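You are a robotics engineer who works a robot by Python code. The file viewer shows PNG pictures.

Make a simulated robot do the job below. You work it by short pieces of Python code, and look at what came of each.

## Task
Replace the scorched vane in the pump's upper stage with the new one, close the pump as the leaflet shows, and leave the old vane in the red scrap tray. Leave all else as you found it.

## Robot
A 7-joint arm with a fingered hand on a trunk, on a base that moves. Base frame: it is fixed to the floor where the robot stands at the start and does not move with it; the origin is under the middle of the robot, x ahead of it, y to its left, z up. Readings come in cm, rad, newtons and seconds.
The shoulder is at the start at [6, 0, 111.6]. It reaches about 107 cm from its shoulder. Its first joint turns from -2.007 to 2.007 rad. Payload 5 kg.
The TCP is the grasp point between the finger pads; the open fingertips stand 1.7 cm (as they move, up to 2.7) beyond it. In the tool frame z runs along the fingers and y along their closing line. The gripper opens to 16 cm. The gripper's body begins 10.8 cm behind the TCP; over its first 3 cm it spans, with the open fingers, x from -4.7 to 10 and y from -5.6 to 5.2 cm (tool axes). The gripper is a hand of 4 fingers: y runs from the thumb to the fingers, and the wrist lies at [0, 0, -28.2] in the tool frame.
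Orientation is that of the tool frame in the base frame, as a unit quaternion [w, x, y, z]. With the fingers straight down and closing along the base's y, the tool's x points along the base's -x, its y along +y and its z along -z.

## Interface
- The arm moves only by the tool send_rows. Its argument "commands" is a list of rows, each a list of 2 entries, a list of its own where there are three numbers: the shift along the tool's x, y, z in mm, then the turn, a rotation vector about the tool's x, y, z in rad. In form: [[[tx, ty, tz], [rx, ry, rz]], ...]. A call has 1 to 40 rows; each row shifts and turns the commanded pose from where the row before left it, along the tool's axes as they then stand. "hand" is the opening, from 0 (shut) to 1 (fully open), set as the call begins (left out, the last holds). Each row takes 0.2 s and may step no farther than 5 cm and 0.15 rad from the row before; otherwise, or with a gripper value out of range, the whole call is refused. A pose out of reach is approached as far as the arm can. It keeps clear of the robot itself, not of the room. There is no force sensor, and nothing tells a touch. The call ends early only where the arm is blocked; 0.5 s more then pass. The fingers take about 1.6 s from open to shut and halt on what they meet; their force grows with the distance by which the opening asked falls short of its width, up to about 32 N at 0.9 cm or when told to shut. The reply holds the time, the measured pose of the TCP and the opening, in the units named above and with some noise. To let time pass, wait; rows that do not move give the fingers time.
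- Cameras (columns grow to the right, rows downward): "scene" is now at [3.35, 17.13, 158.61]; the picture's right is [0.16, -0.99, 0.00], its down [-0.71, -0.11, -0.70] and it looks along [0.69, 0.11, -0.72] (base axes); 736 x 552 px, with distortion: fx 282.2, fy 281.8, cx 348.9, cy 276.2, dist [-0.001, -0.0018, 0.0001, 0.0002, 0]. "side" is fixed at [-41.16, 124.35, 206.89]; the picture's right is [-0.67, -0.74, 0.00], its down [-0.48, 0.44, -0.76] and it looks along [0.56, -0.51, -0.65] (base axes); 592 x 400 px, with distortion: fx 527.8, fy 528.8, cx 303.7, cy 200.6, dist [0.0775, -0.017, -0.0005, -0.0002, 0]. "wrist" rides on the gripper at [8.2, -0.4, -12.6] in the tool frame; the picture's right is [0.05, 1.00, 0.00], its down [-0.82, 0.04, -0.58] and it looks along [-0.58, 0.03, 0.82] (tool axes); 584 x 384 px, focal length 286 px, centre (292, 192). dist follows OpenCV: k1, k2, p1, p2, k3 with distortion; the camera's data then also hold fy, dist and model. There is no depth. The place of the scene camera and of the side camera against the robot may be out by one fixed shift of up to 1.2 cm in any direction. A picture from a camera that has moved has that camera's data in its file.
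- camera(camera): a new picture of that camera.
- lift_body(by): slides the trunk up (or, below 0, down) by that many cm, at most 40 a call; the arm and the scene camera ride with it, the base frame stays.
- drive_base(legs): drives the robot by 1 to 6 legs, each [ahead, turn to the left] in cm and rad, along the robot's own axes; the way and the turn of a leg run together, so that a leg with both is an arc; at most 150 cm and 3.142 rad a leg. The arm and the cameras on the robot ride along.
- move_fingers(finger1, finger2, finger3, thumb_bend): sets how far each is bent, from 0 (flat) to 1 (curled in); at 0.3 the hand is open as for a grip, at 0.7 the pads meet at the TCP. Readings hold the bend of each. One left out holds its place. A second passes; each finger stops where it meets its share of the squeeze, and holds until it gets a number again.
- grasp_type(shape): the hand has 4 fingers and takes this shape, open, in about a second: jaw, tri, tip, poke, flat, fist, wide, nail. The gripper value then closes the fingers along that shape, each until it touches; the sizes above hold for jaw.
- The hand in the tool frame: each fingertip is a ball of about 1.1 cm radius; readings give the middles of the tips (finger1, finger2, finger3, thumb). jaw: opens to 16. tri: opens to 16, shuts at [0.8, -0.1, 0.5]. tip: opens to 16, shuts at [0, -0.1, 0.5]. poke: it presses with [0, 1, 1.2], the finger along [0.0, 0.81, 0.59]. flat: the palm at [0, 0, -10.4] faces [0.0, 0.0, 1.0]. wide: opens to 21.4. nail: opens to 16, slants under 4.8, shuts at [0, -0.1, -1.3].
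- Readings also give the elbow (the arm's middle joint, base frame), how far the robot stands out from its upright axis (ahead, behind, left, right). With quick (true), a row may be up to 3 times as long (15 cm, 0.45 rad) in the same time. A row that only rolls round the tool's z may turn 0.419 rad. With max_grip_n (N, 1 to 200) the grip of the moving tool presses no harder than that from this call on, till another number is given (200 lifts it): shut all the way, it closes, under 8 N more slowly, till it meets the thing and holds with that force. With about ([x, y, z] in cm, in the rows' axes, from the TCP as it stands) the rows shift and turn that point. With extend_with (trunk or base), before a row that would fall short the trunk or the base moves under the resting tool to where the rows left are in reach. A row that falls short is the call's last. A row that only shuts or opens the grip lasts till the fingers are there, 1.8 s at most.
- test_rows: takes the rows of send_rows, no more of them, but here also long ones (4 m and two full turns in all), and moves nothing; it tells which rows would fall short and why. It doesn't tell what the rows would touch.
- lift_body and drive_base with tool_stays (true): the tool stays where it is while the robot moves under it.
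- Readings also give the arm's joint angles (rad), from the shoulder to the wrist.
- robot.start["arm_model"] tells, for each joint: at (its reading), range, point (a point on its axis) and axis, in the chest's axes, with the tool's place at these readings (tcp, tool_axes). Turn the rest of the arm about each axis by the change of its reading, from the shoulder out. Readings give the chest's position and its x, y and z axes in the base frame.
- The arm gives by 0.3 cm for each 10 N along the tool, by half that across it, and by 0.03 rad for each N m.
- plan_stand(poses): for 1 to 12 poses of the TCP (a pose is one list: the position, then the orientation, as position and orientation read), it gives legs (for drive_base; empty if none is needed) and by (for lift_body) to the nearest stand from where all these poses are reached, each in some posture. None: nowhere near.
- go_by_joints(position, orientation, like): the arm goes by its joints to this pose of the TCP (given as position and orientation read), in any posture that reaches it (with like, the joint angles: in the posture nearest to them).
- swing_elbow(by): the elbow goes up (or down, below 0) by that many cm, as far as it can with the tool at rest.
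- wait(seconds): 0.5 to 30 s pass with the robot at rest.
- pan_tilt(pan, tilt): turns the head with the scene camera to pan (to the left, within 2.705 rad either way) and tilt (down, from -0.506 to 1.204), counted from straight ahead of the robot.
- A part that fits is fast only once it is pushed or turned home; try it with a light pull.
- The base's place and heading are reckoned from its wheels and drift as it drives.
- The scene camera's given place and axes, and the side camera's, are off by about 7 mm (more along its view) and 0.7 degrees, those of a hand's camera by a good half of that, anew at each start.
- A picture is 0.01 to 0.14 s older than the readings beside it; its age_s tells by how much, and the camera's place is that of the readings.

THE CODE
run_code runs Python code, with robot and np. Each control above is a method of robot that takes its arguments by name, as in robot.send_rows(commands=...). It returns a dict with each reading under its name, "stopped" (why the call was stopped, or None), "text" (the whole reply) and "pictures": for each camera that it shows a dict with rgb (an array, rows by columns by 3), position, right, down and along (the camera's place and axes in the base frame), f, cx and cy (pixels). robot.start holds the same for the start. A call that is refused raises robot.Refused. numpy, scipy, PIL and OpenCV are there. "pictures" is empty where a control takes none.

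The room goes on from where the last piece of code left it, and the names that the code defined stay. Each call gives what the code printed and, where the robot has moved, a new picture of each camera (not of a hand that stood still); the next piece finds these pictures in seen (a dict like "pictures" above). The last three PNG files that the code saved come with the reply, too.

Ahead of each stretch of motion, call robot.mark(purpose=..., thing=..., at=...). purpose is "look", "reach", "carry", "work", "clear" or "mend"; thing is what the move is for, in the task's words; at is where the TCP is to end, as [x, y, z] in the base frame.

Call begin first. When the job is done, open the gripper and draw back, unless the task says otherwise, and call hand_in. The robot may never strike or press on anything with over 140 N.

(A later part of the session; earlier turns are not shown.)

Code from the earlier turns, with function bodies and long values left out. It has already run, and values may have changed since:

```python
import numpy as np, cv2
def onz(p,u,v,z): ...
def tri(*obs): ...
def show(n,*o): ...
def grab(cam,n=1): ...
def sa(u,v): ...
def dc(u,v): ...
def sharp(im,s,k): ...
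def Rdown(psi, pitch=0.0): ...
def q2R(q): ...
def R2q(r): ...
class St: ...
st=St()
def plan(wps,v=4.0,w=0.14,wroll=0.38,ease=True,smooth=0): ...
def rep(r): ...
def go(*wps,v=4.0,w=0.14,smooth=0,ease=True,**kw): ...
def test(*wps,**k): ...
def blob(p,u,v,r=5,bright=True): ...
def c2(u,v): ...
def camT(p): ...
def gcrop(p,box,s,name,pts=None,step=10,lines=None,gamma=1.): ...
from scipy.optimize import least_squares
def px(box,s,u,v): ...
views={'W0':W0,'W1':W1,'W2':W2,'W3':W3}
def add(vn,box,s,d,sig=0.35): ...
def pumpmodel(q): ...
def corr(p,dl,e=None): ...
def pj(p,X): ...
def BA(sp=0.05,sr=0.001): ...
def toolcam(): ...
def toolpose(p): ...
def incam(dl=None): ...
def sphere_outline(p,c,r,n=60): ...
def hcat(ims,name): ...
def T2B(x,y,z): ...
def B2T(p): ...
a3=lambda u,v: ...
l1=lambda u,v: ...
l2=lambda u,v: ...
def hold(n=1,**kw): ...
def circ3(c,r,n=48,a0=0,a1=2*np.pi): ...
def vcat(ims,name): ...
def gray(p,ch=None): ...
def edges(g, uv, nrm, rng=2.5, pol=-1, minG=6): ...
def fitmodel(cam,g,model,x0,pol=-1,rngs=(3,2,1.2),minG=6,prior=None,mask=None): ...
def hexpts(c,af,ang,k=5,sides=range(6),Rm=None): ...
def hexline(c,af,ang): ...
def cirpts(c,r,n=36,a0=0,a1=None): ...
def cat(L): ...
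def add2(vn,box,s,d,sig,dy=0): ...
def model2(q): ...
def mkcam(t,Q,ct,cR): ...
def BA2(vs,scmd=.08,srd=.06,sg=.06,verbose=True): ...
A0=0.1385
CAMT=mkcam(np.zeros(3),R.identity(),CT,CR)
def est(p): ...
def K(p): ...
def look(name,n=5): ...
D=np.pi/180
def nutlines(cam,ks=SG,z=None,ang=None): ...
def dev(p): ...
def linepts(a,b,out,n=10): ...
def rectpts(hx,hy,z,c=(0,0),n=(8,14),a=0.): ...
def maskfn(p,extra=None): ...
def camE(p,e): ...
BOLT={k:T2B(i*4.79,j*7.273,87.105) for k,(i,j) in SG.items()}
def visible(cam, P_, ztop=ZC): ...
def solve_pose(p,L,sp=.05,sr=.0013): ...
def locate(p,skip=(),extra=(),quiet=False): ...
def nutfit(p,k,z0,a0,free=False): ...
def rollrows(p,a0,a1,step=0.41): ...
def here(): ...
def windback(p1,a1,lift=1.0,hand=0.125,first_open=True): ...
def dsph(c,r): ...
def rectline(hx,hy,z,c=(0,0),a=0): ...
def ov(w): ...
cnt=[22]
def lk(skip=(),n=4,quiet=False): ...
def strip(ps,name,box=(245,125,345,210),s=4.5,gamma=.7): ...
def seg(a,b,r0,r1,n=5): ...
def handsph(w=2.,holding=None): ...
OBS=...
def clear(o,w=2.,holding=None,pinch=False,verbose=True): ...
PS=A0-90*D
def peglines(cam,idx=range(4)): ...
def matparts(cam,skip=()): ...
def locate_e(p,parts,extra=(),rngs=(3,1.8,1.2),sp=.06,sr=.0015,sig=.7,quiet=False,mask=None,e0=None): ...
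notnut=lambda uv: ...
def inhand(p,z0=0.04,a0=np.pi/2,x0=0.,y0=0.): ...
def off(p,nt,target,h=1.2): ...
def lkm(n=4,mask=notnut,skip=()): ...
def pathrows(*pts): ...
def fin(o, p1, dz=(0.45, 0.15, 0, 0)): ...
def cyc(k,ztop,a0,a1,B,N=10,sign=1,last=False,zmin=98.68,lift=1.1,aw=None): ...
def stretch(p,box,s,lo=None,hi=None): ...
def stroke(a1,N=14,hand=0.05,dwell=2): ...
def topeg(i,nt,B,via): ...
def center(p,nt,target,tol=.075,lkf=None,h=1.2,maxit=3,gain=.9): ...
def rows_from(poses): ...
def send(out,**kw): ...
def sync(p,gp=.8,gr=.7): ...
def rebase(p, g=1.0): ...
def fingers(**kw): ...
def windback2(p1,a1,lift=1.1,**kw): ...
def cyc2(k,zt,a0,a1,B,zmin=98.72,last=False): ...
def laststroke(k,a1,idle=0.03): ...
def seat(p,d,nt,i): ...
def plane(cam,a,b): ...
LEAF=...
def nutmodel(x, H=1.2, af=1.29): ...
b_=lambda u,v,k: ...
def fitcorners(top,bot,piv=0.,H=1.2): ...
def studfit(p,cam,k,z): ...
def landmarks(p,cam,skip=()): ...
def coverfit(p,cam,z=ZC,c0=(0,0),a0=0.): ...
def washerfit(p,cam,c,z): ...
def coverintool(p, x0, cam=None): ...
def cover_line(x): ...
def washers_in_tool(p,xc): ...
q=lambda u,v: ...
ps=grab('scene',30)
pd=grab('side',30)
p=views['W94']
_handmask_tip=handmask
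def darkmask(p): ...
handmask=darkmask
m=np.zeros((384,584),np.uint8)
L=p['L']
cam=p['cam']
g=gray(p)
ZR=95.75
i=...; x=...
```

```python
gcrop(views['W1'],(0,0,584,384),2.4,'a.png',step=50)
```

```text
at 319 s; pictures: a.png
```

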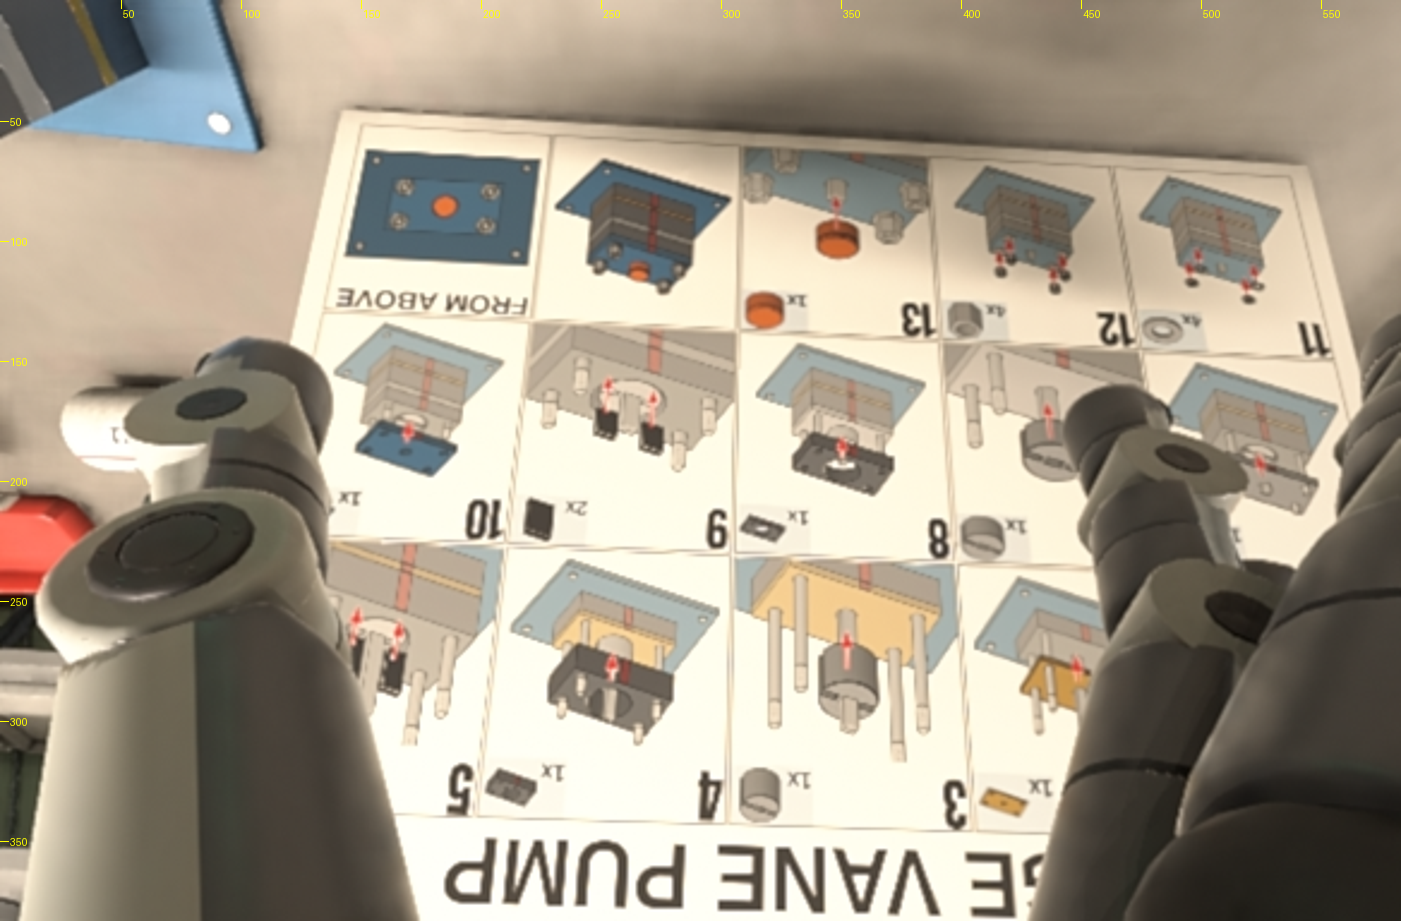

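```python
v=views['W1']
gcrop(v,(205,130,400,240),7,None,step=0,gamma=1.5).rotate(180).save('a.png')
gcrop(v,(380,135,500,245),9,None,step=0,gamma=1.5).rotate(180).save('b.png')
gcrop(v,(130,220,410,350),5,None,step=0,gamma=1.5).rotate(180).save('c.png')
```

```text
at 319 s; pictures: a.png, b.png, c.png
```

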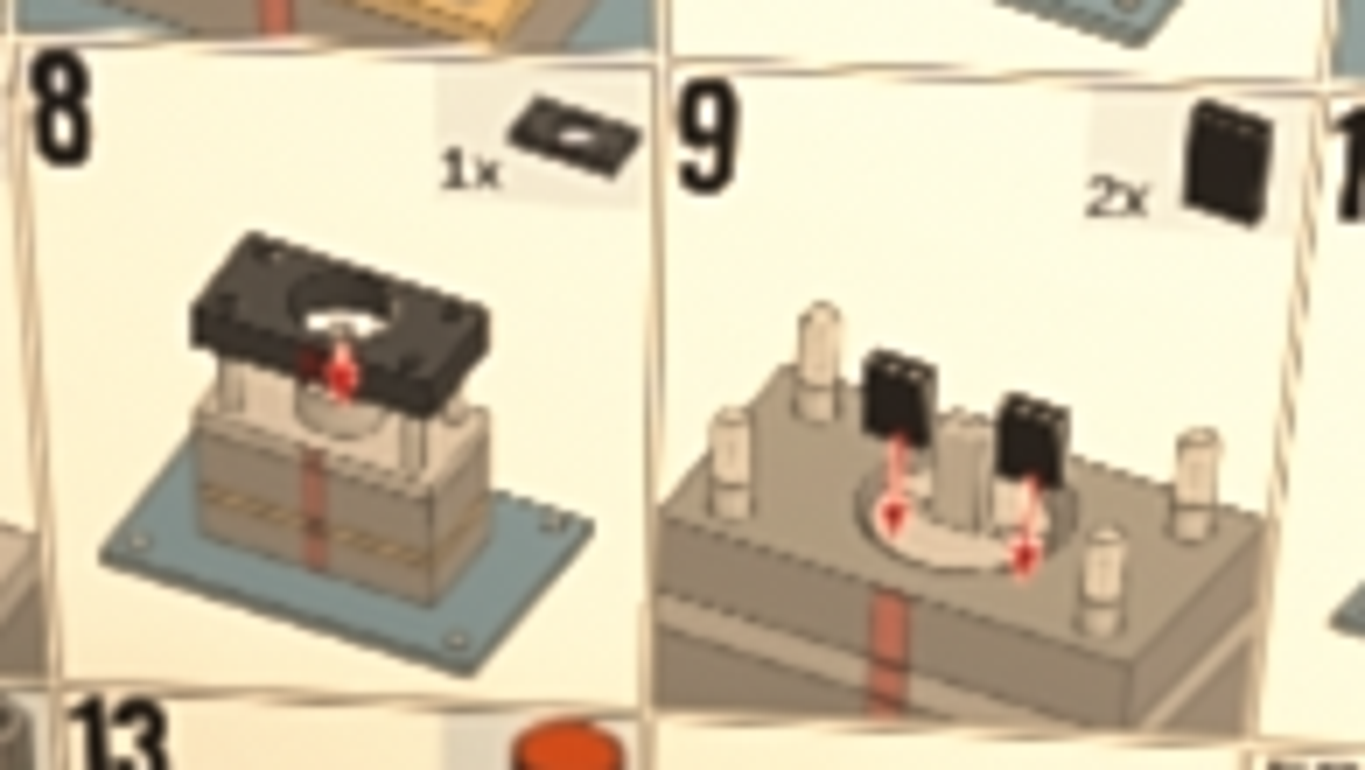

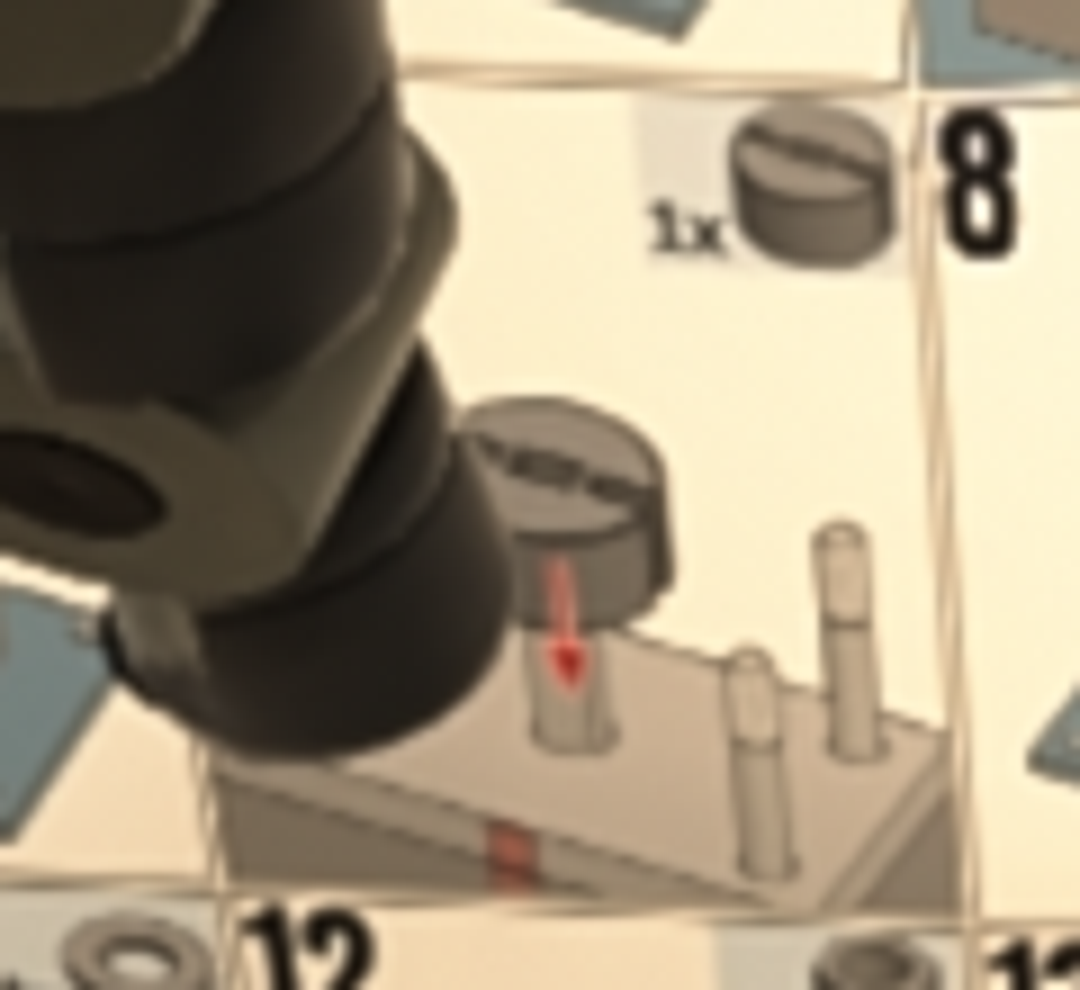

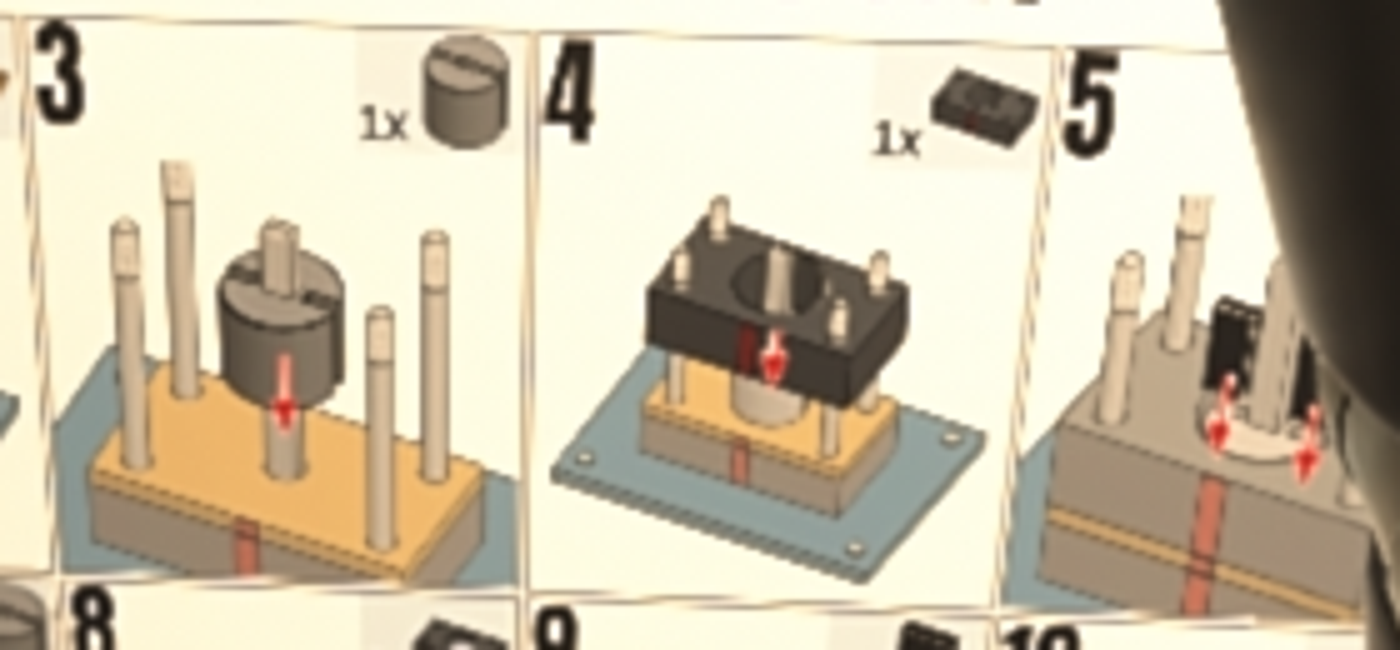

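```python
robot.mark(purpose='reach',thing='scorched vane',at=list(T2B(0,-1.3,100.8)))
go((T2B(0,-1.3,100.8),PS),v=2.5)
cnt[0]+=1; p=look('W%d'%cnt[0],10); p['hm']=views['W94']['hm']; JAWMASK=p['hm']
locate(p)
gcrop(p,(0,0,584,384),2,'a.png',step=50)
gcrop(p,(235,30,365,190),7,'b.png',step=10,gamma=1.)
```

```text
t 320.7 pos [57.1, 28.97, 100.91] err [-0.13  0.12  0.11] rot [ 0.002 -0.004 -0.003] w 6.99 stop None
W95 tool [ -0.12  -1.2  100.89] dev [-0.135  0.083  0.086] [ 1.4 -2.2 -2.4]
  loc ['sNL', 'sFL', 'sNR', 'sFR'] shift [ 0.035 -0.006  0.035] res 0.4 tool [ -0.09  -1.21 100.92] dev [-0.1    0.077  0.121]
at 321 s; pictures: scene, wrist, side, a.png, b.png
```

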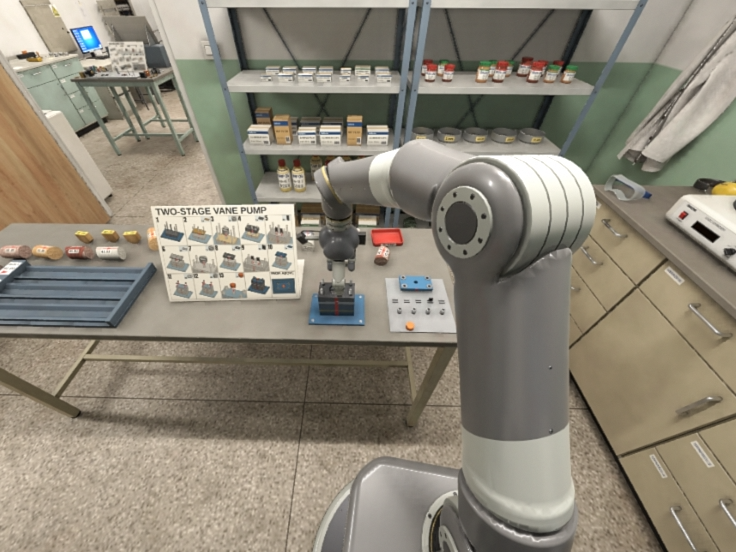

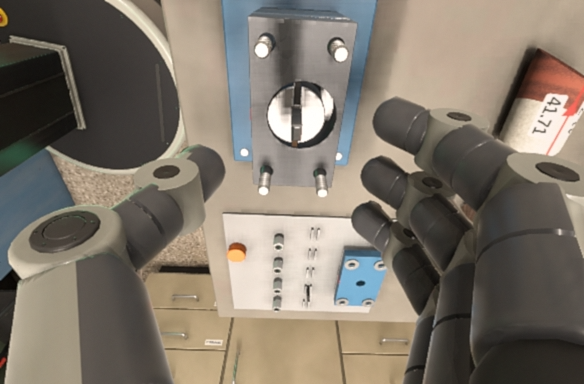

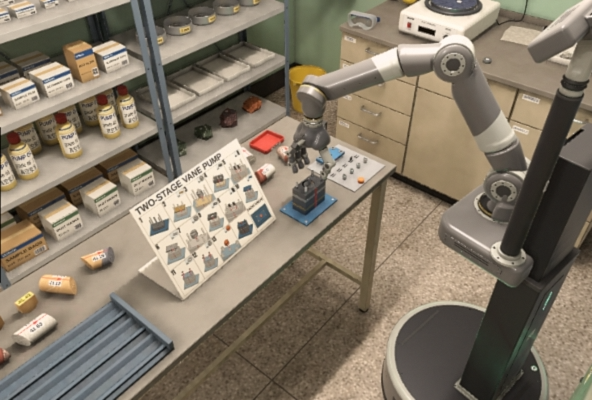

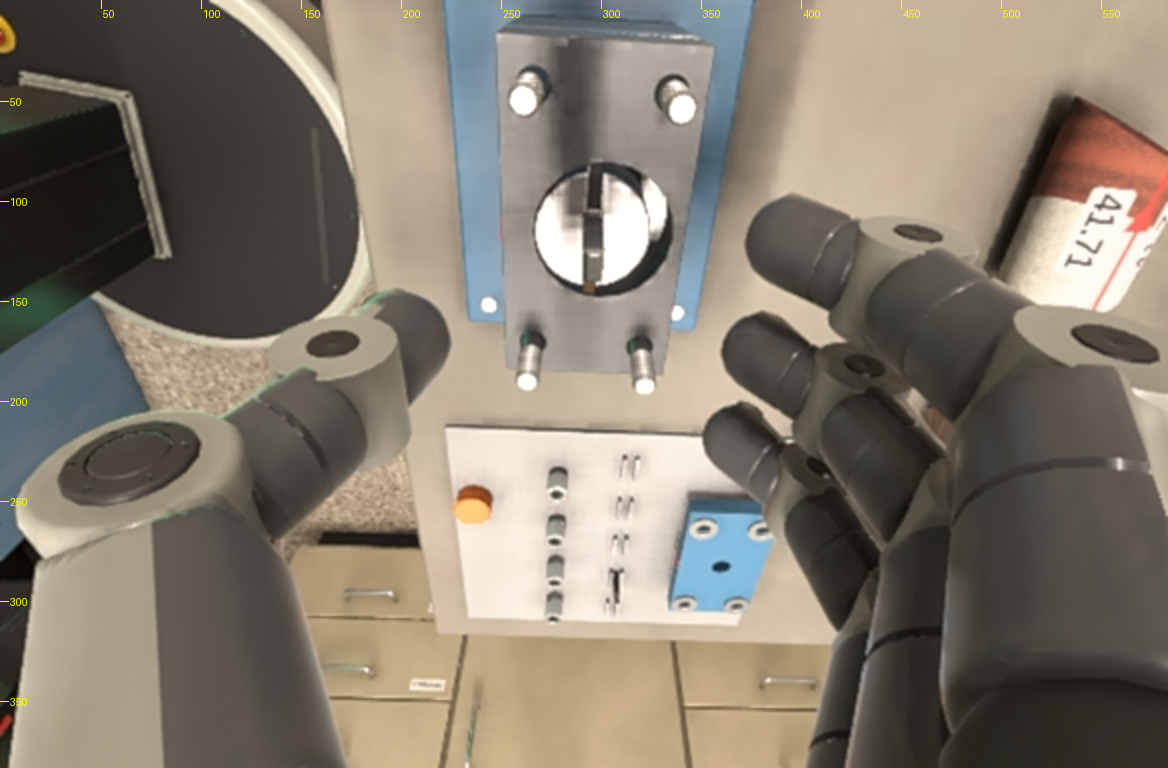

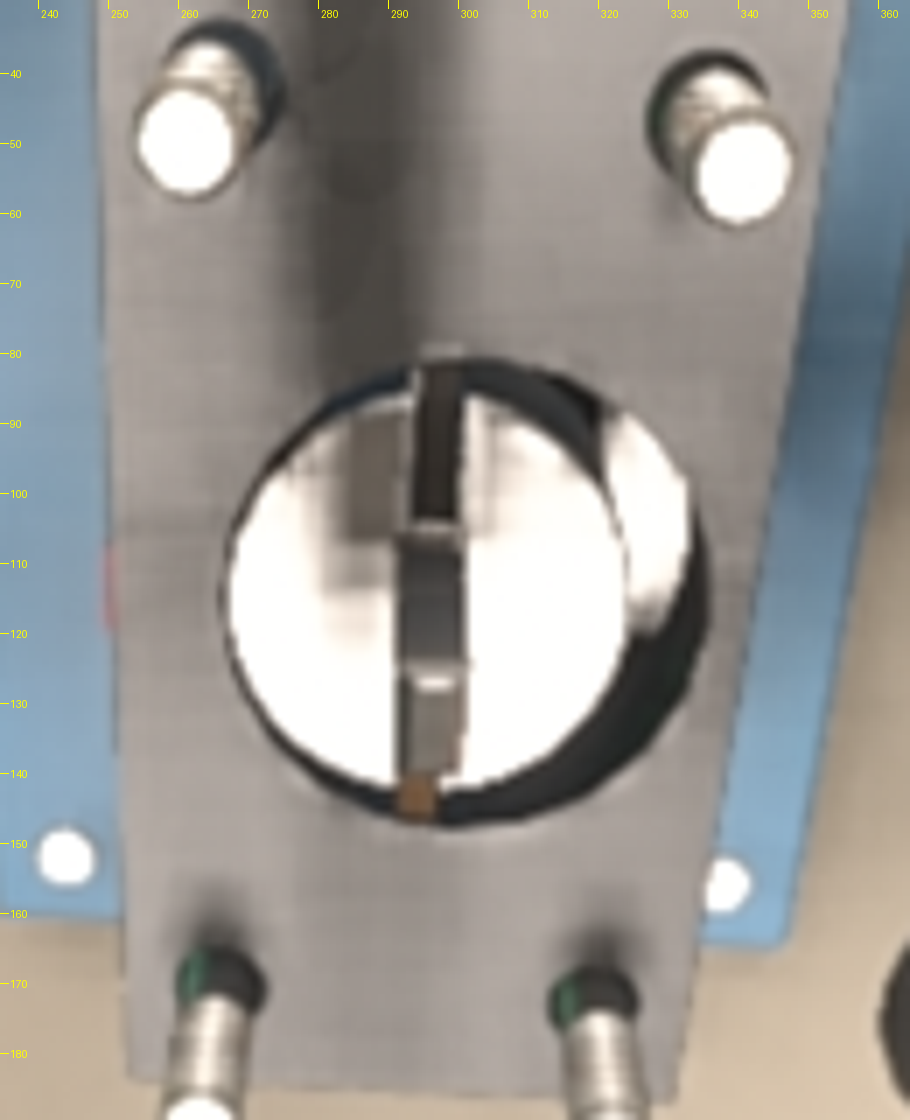

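```python
p94,p95=views['W94'],views['W95']
locate_e(p95,matparts(K(p95)),extra=p95['L'],mask=notnut)
def jointfit(ps,model,x0,pol,prior,rngs=(2,1.3,1),ch=None,masks=None,minG=6):
    x=np.array(x0,float)
    for rng in rngs:
        obs=[]
        for j,p in enumerate(ps):
            cam=p['cam']; P_,Pt,Po=model(x); uv=pj(cam,P_); t=pj(cam,Pt)-uv; t/=np.linalg.norm(t,axis=1)[:,None]
            n=np.stack([t[:,1],-t[:,0]],1); n*=np.sign(((pj(cam,Po)-uv)*n).sum(1))[:,None]
            e,ok,G=edges(gray(p,ch),uv,n,rng,pol,minG); ok&=maskfn(p)(uv)
            if masks: ok&=masks[j](uv)
            obs.append((cam,e,n,ok))
        f=lambda x:np.r_[np.concatenate([((pj(c,model(x)[0])-e)*n).sum(1)[ok] for c,e,n,ok in obs]),(x-np.array(x0))/np.array(prior)*.3]
        s=least_squares(f,x,loss='cauchy',f_scale=.35); x=s.x
    return x,[int(o[3].sum()) for o in obs],np.sqrt(np.median(s.fun**2))
x,n,r=jointfit([p94,p95],lambda x:cirpts(T2B(x[0],x[1],x[3]),x[2],60),[.35,0,2.2,95.75],1,[.5,.5,.5,1]); print('bore',x.round(3),n,r)
x,n,r=jointfit([p94,p95],lambda x:rectpts(x[3],x[4],x[5],x[:2],a=x[2],n=(14,24)),[0.06,0,0,2.86,5.26,95.75],0,[.3,.3,.05,.2,.2,1],minG=3); print('ring',x.round(3),n,r)
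x,n,r=jointfit([p94,p95],lambda x:cirpts(T2B(x[0],x[1],x[3]),x[2],60),[.0,0,1.8,95.6],-1,[.5,.5,.5,1],masks=[lambda uv:uv[:,0]<310,lambda uv:uv[:,0]>0]); print('rotor',x.round(3),n,r)
print('vane end',tri((p94['cam'],298.5,58.5),(p95['cam'],294.1,145.6)),B2T(tri((p94['cam'],298.5,58.5),(p95['cam'],294.1,145.6))[0]))
gcrop(p95,(260,72,342,155),14,'a.png',step=5,gamma=.6)
gcrop(p95,(260,72,342,155),14,'b.png',step=5,gamma=2.5)
```

```text
loc_e n 125 / 161 med 0.23 shift [ 0.035 -0.006  0.037] [ 0.2 -0.  -0. ] tool [ -0.09  -1.21 100.92] dev [-0.1    0.077  0.124]
bore [ 0.34  -0.001  2.181 95.791] [35, 51] 0.1861420936423181
ring [ 0.06  -0.018 -0.001  2.849  5.25  95.806] [38, 69] 0.1758019342041686
rotor [ 0.004  0.057  1.773 95.943] [20, 50] 0.09770636808278464
vane end (array([57.36, 28.09, 95.7 ]), [0.02, 0.02]) [ 0.03 -2.07 95.7 ]
at 321 s; pictures: a.png, b.png
```

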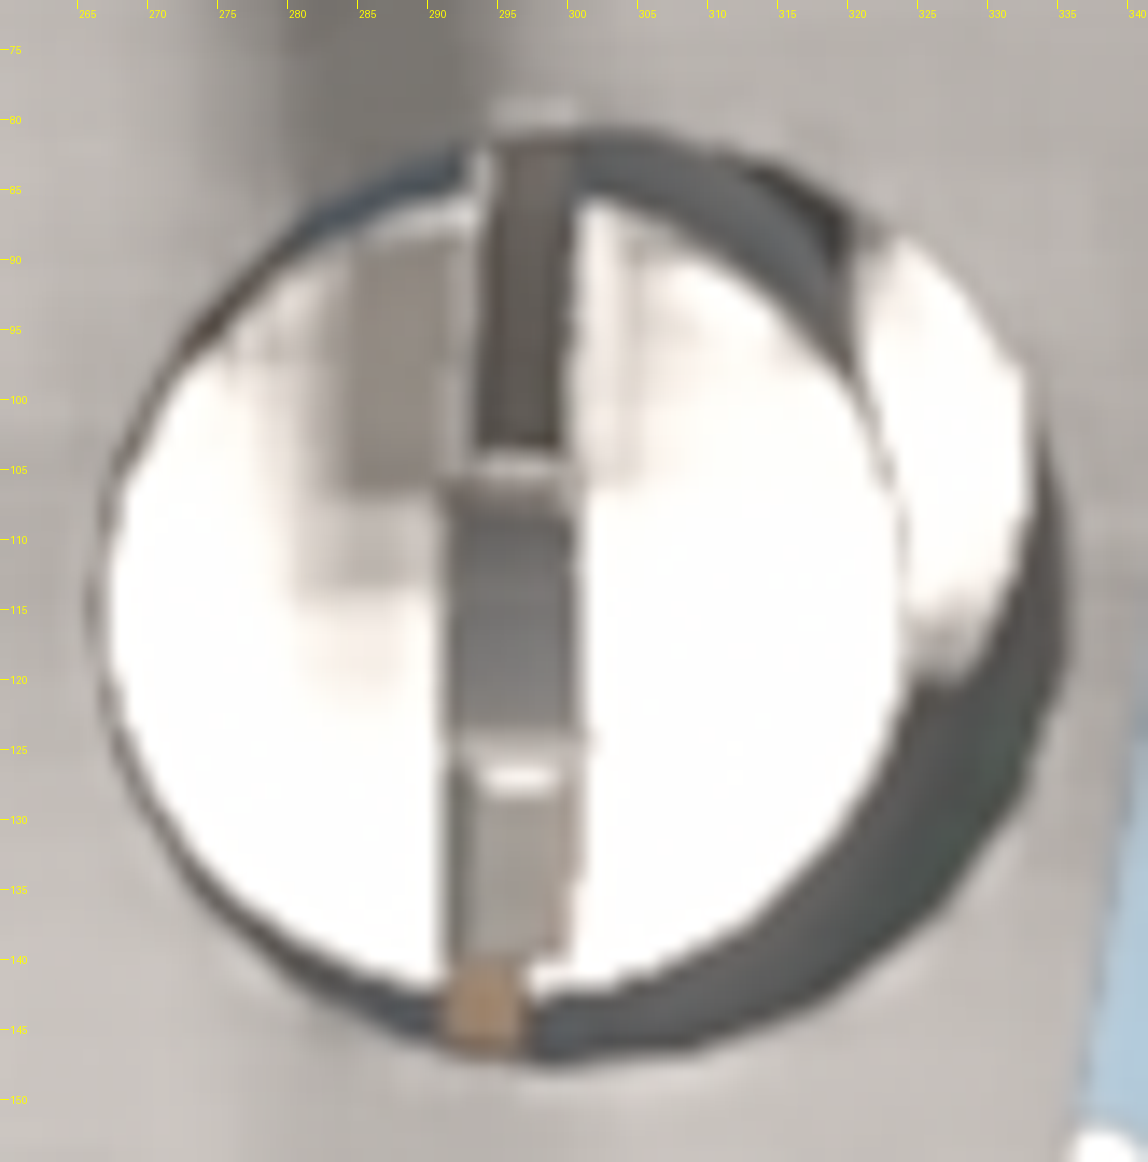

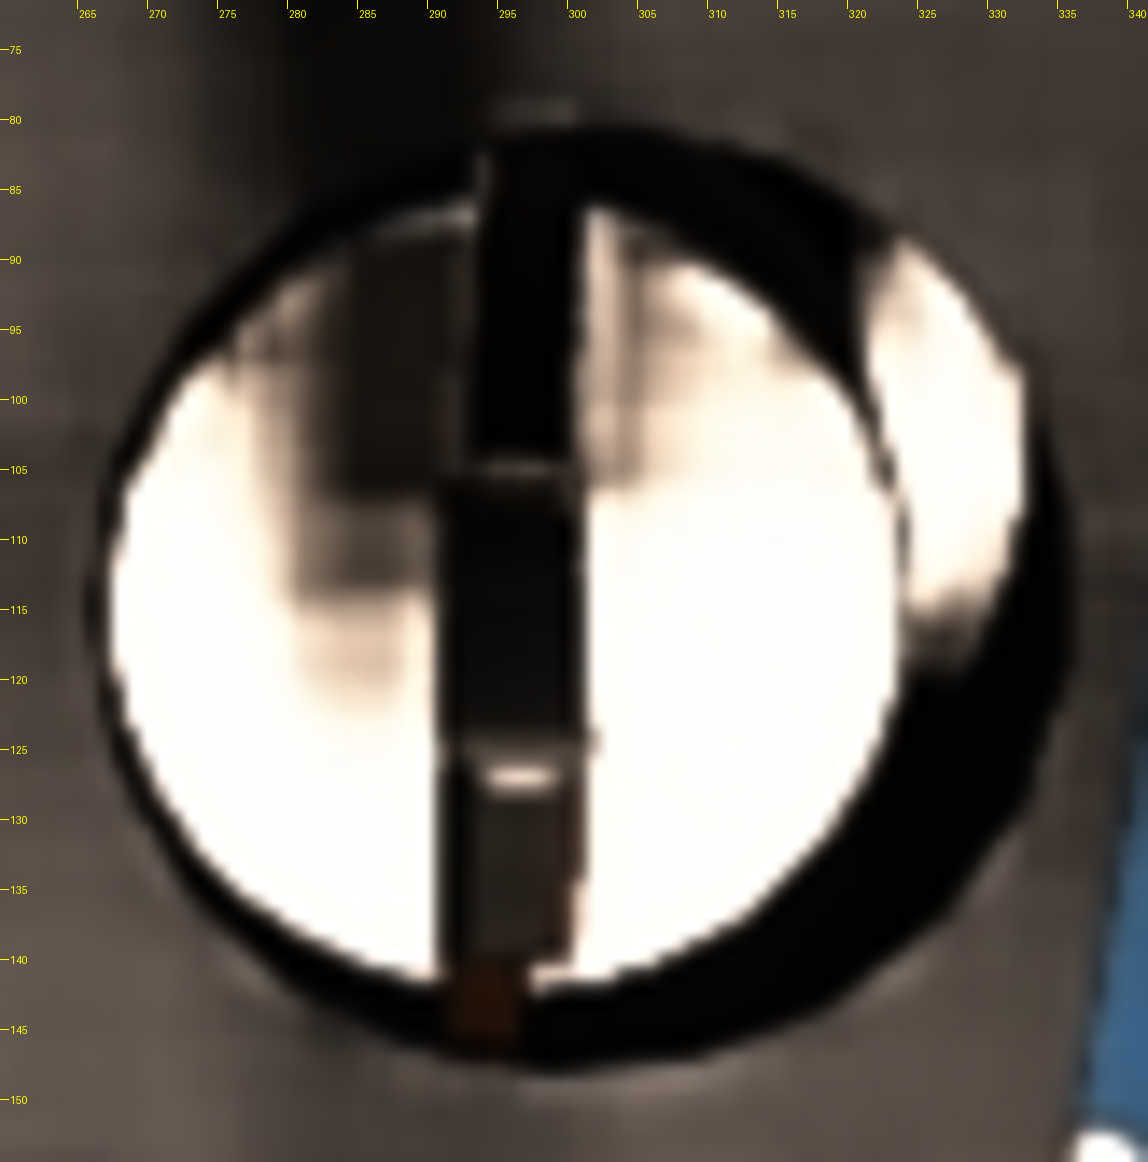

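```python
for k,v in views.items():
    if 'rd' in v and v['rd'].get('shape')=='nail': print(k,v['rd']['gripper_width'],v['rd']['fingertips'],v['rd']['bend'],B2T(v['cmd'][0]),round((v['cmd'][1]-A0)/D))
print([(i,l[3]['shape'],l[3]['gripper_width'],l[3]['fingertips']) for i,l in enumerate(st.log) if l[3]['shape']=='nail'])
```

```text
W1 16.0 [[2.96, 12.47, -1.54], [0.03, 9.03, 0.51], [-3.0, 12.39, -1.5], [0.03, -9.28, 0.48]] [0.02, 0.3, 0.02, 0.3] [  2.31  27.81 107.  ] 4
W2 16.0 [[2.96, 12.47, -1.54], [0.03, 9.03, 0.51], [-3.0, 12.39, -1.5], [0.03, -9.28, 0.48]] [0.02, 0.3, 0.02, 0.3] [  1.4    6.74 107.  ] -34
W3 4.91 [[3.12, 12.39, -1.43], [0.02, 3.03, -1.33], [-3.06, 12.36, -1.42], [0.06, -3.55, -1.09]] [0.02, 0.65, 0.02, 0.42] [ -0.41   0.32 103.5 ] -90
[(0, 'nail', 16.0, [[2.96, 12.47, -1.54], [0.03, 9.03, 0.51], [-3.0, 12.39, -1.5], [0.03, -9.28, 0.48]]), (1, 'nail', 16.0, [[2.96, 12.47, -1.54], [0.03, 9.03, 0.51], [-3.0, 12.39, -1.5], [0.03, -9.28, 0.48]]), (2, 'nail', 4.91, [[3.12, 12.39, -1.43], [0.02, 3.03, -1.33], [-3.06, 12.36, -1.42], [0.06, -3.55, -1.09]])]
at 321 s; pictures: none, as the robot has not moved
```

```python
v=views['W3']
gcrop(v,(140,100,460,270),4.2,'a.png',step=20,gamma=.7,pts=list(pj(CAMT,np.array(v['rd']['fingertips']))))
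gcrop(views['W93'],(150,80,450,270),4.5,'b.png',step=20,gamma=.7,pts=list(pj(CAMT,np.array(views['W93']['rd']['fingertips']))))
print(CAMT)
```

```text
{'position': array([  7.77187709,  -0.45628271, -12.22563721]), 'right': array([0.05083464, 0.99870422, 0.00239321]), 'down': array([-0.81207726,  0.04272983, -0.5819834 ]), 'along': array([-0.58133154,  0.02764145,  0.81319714]), 'f': 285.9, 'cx': 292.0, 'cy': 192.0}
at 321 s; pictures: a.png, b.png
```

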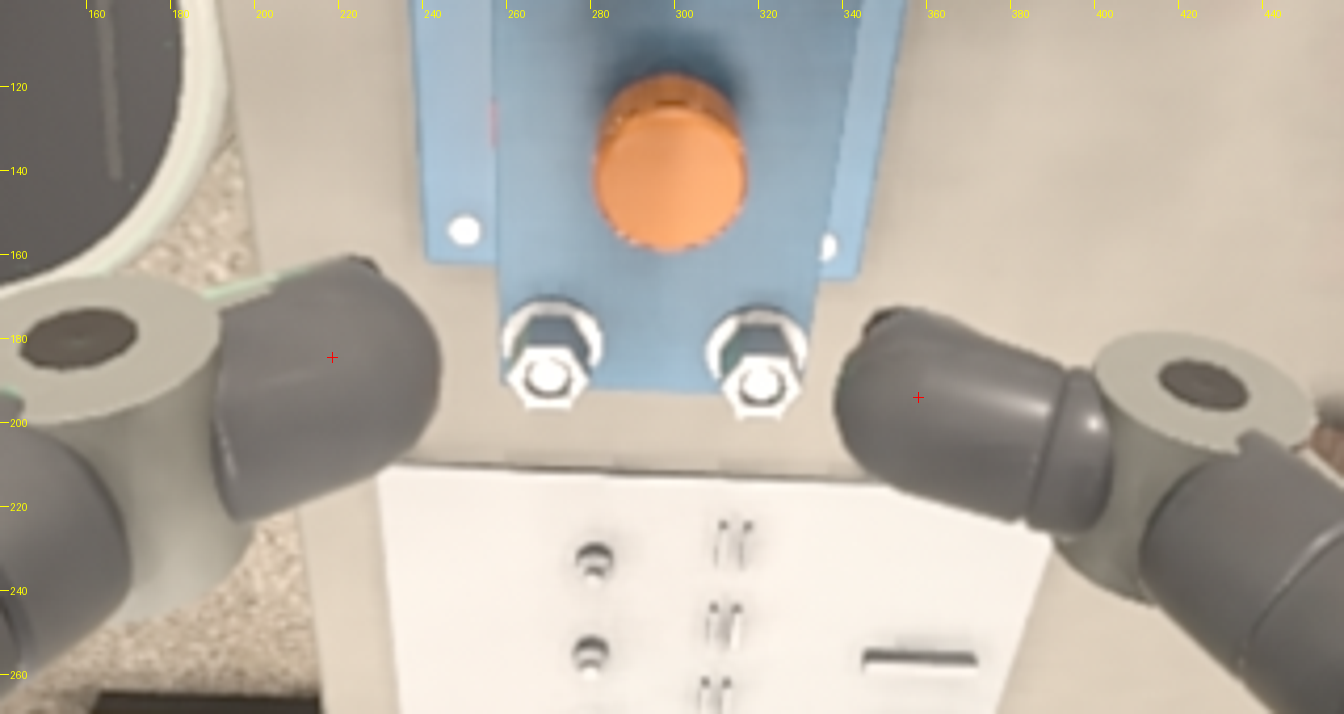

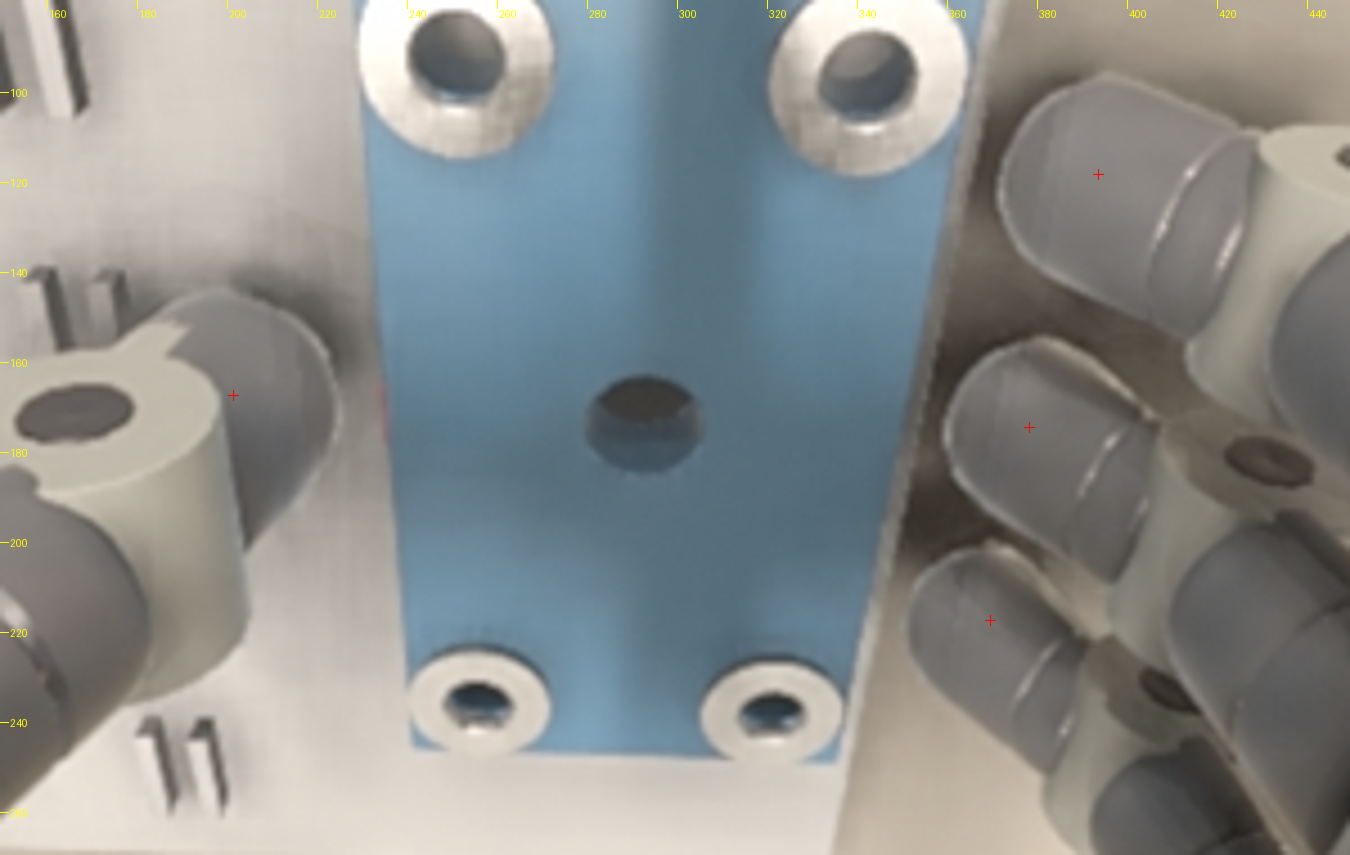

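```python
c=p95['cam']
for nm,(u,v) in dict(good_out=(297.5,81.3),good_in=(296.3,104),shaft_base=(296,106),brown_out=(294,146.3)).items(): print(nm,B2T(onz(c,u,v,95.77)))
for z in (87,90,95,100): 
    m=np.abs(LEAF[:,2]-z)<.7; print(z,LEAF[m][:,0].min().round(1),LEAF[m][:,1].min().round(1))
for nm,(u,v) in dict(leaf_bl=(169.5,301),leaf_br=(296.5,298.5),edge1=(250,337),edge2=(340,340.5)).items(): print(nm,B2T(onz(views['S_open'],u,v,86.3)))
robot.mark(purpose='reach',thing='upper ring of the pump',at=list(T2B(0.1,0,95.7)))
o=plan([(T2B(0.1,0,99.5),PS),(T2B(0.1,0,97.2),PS)],v=1.6,smooth=.7)
send(o)
def lkj(n=4,skip=()):
    cnt[0]+=1; p=look('W%d'%cnt[0],n); p['hm']=JAWMASK; locate(p,skip); return p
p=lkj()
gcrop(p,(120,0,460,300),3,'a.png',step=50)
```

```text
good_out [-0.02  2.12 95.77]
good_in [-0.01  0.78 95.77]
shaft_base [-0.02  0.65 95.77]
brown_out [-0.   -2.08 95.77]
87 3.4 12.4
90 4.8 12.5
95 7.7 12.6
100 10.4 12.8
leaf_bl [ 2.77 54.59 86.3 ]
leaf_br [ 4.56 12.92 86.3 ]
edge1 [-10.37  24.5   86.3 ]
edge2 [-11.09  -2.12  86.3 ]
t 321.9 pos [56.97, 30.53, 97.1] err [-0.18  0.38 -0.1 ] rot [ 0.002 -0.004 -0.003] w 6.99 stop None
W96 tool [-0.08  0.31 97.11] dev [-0.217  0.278 -0.094] [ 1.7 -1.1 -2.6]
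  loc ['sNR', 'sFR'] shift [-0.019 -0.007  0.022] res 0.6 tool [-0.1   0.3  97.13] dev [-0.236  0.272 -0.072]
at 322 s; pictures: scene, wrist, side, a.png
```

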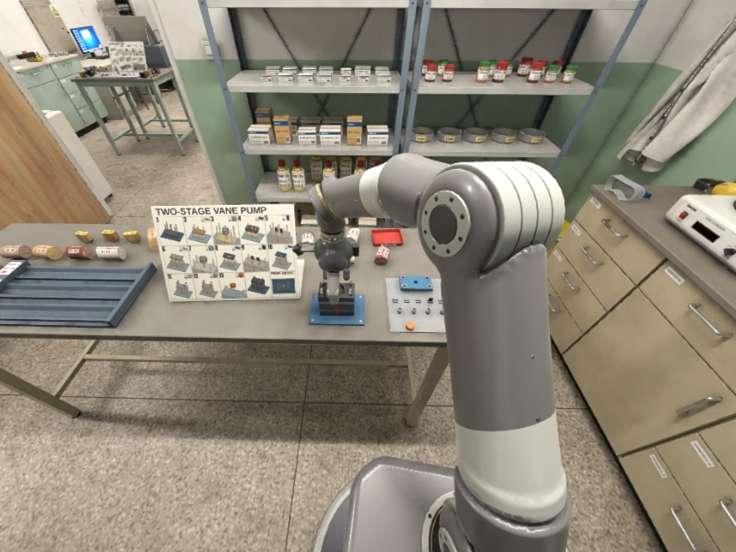

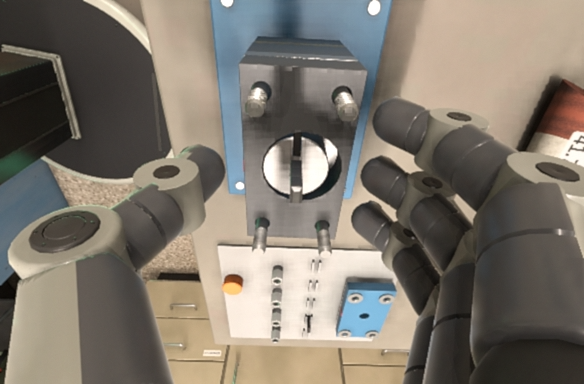

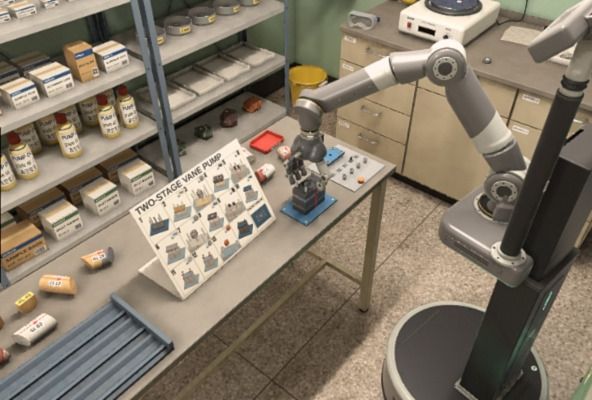

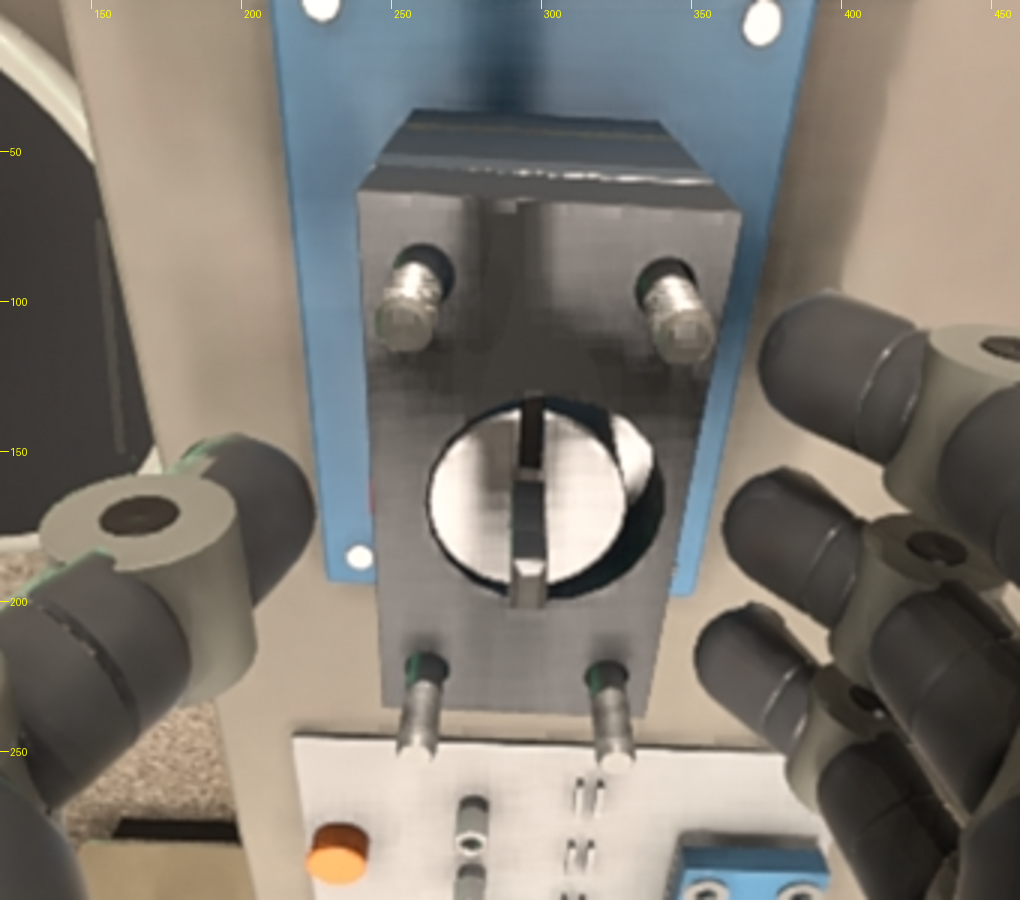

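```python
sync(p,.55)
send(pathrows(T2B(0.1,0,96.4),T2B(0.1,0,95.9),T2B(0.1,0,95.65)))
p=lkj()
def ringfit(p,z=95.79,x0=(0.06,-0.02,0.)):
    x,i=fitmodel(p['cam'],gray(p),lambda x:rectpts(2.855,5.255,z,x[:2],a=x[2],n=(14,24)),list(x0),pol=0,rngs=(2,1.3,1),prior=[.3,.3,.05],mask=maskfn(p),minG=3); return x.round(3),i['n'],round(i['rms'],2)
print(ringfit(p))
```

```text
t 322.8 pos [57.13, 30.23, 95.71] err [-0.02  0.08  0.06] rot [ 0.002 -0.004 -0.003] w 6.99 stop None
W97 tool [ 0.09  0.07 95.69] dev [-0.02   0.071  0.037] [ 1.6 -2.3 -1.8]
  loc [] shift [0. 0. 0.] res None tool [ 0.09  0.07 95.69] dev [-0.02   0.071  0.037]
(array([ 0.058,  0.042, -0.005]), 68, 0.2)
at 323 s; pictures: scene, wrist, side
```

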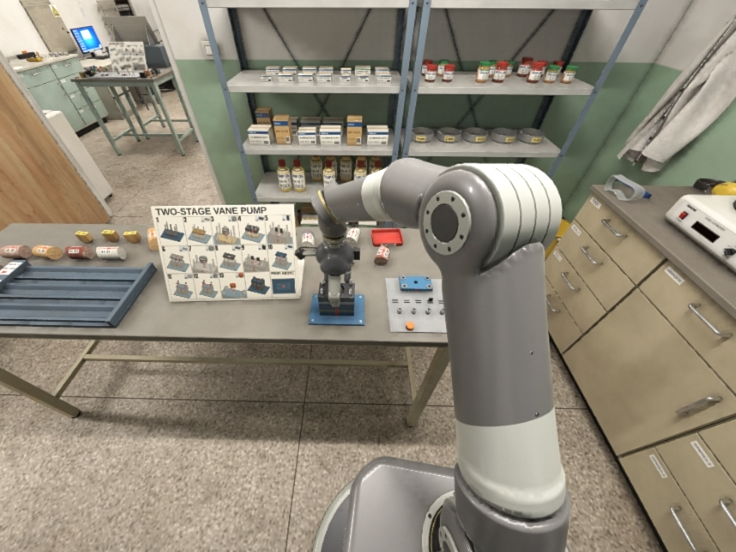

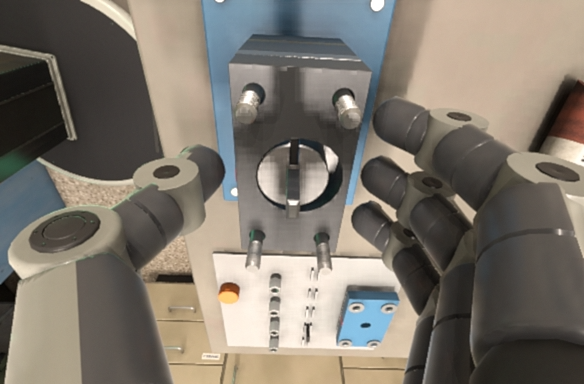

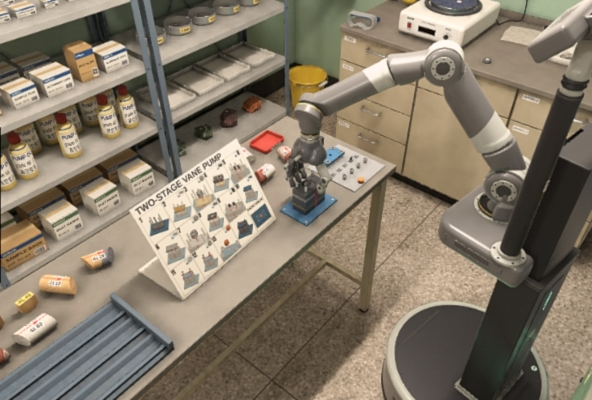

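```python
robot.mark(purpose='carry',thing='upper ring of the pump',at=list(T2B(-4.5,17,88.2)))
hold(2,hand=0.,max_grip_n=18)
p=lkj(); xr0,i=coverintool(p,[-.06,-.04,-.1,0,0,0]); print('ring in tool',xr0.round(3),i['n'],i['rms'])
send(pathrows(T2B(0.1,0,95.9),T2B(0.1,0,96.35),T2B(0.1,0,96.9)))
p=lkj(); xr1,i=coverintool(p,xr0); print('ring in tool',xr1.round(3),i['n'],i['rms'])
gcrop(p,(180,20,420,290),4,'a.png',step=50)
ps=grab('scene',6); gcrop(ps,(300,255,380,325),12,'b.png',step=20)
```

```text
t 324.8 pos [57.15, 30.2, 95.67] err [0.   0.05 0.02] rot [ 0.002 -0.004 -0.001] w 5.28 stop None
W98 tool [ 0.09  0.01 95.64] dev [-0.009  0.014 -0.007] [ 2.3 -2.8 -1.4]
  loc ['sNL'] shift [ 0.006 -0.001 -0.   ] res 0.0 tool [ 0.1   0.01 95.64] dev [-0.003  0.013 -0.008]
ring in tool [-0.    -0.065 -0.173  0.01  -0.006  0.004] 65 0.11967749342829223
t 325.8 pos [57.23, 30.17, 96.95] err [0.08 0.02 0.05] rot [ 0.002 -0.004 -0.001] w 5.28 stop None
W99 tool [ 0.17 -0.01 96.96] dev [ 0.068 -0.006  0.062] [ 1.7 -2.4 -0.9]
  loc ['sNL', 'sFL', 'sFR'] shift [-0.019 -0.004  0.066] res 0.5 tool [ 0.15 -0.02 97.03] dev [ 0.049 -0.01   0.128]
ring in tool [ 0.012 -0.098 -0.131  0.003  0.005  0.003] 73 0.1116913482751986
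at 326 s; pictures: scene, wrist, side, a.png, b.png
```

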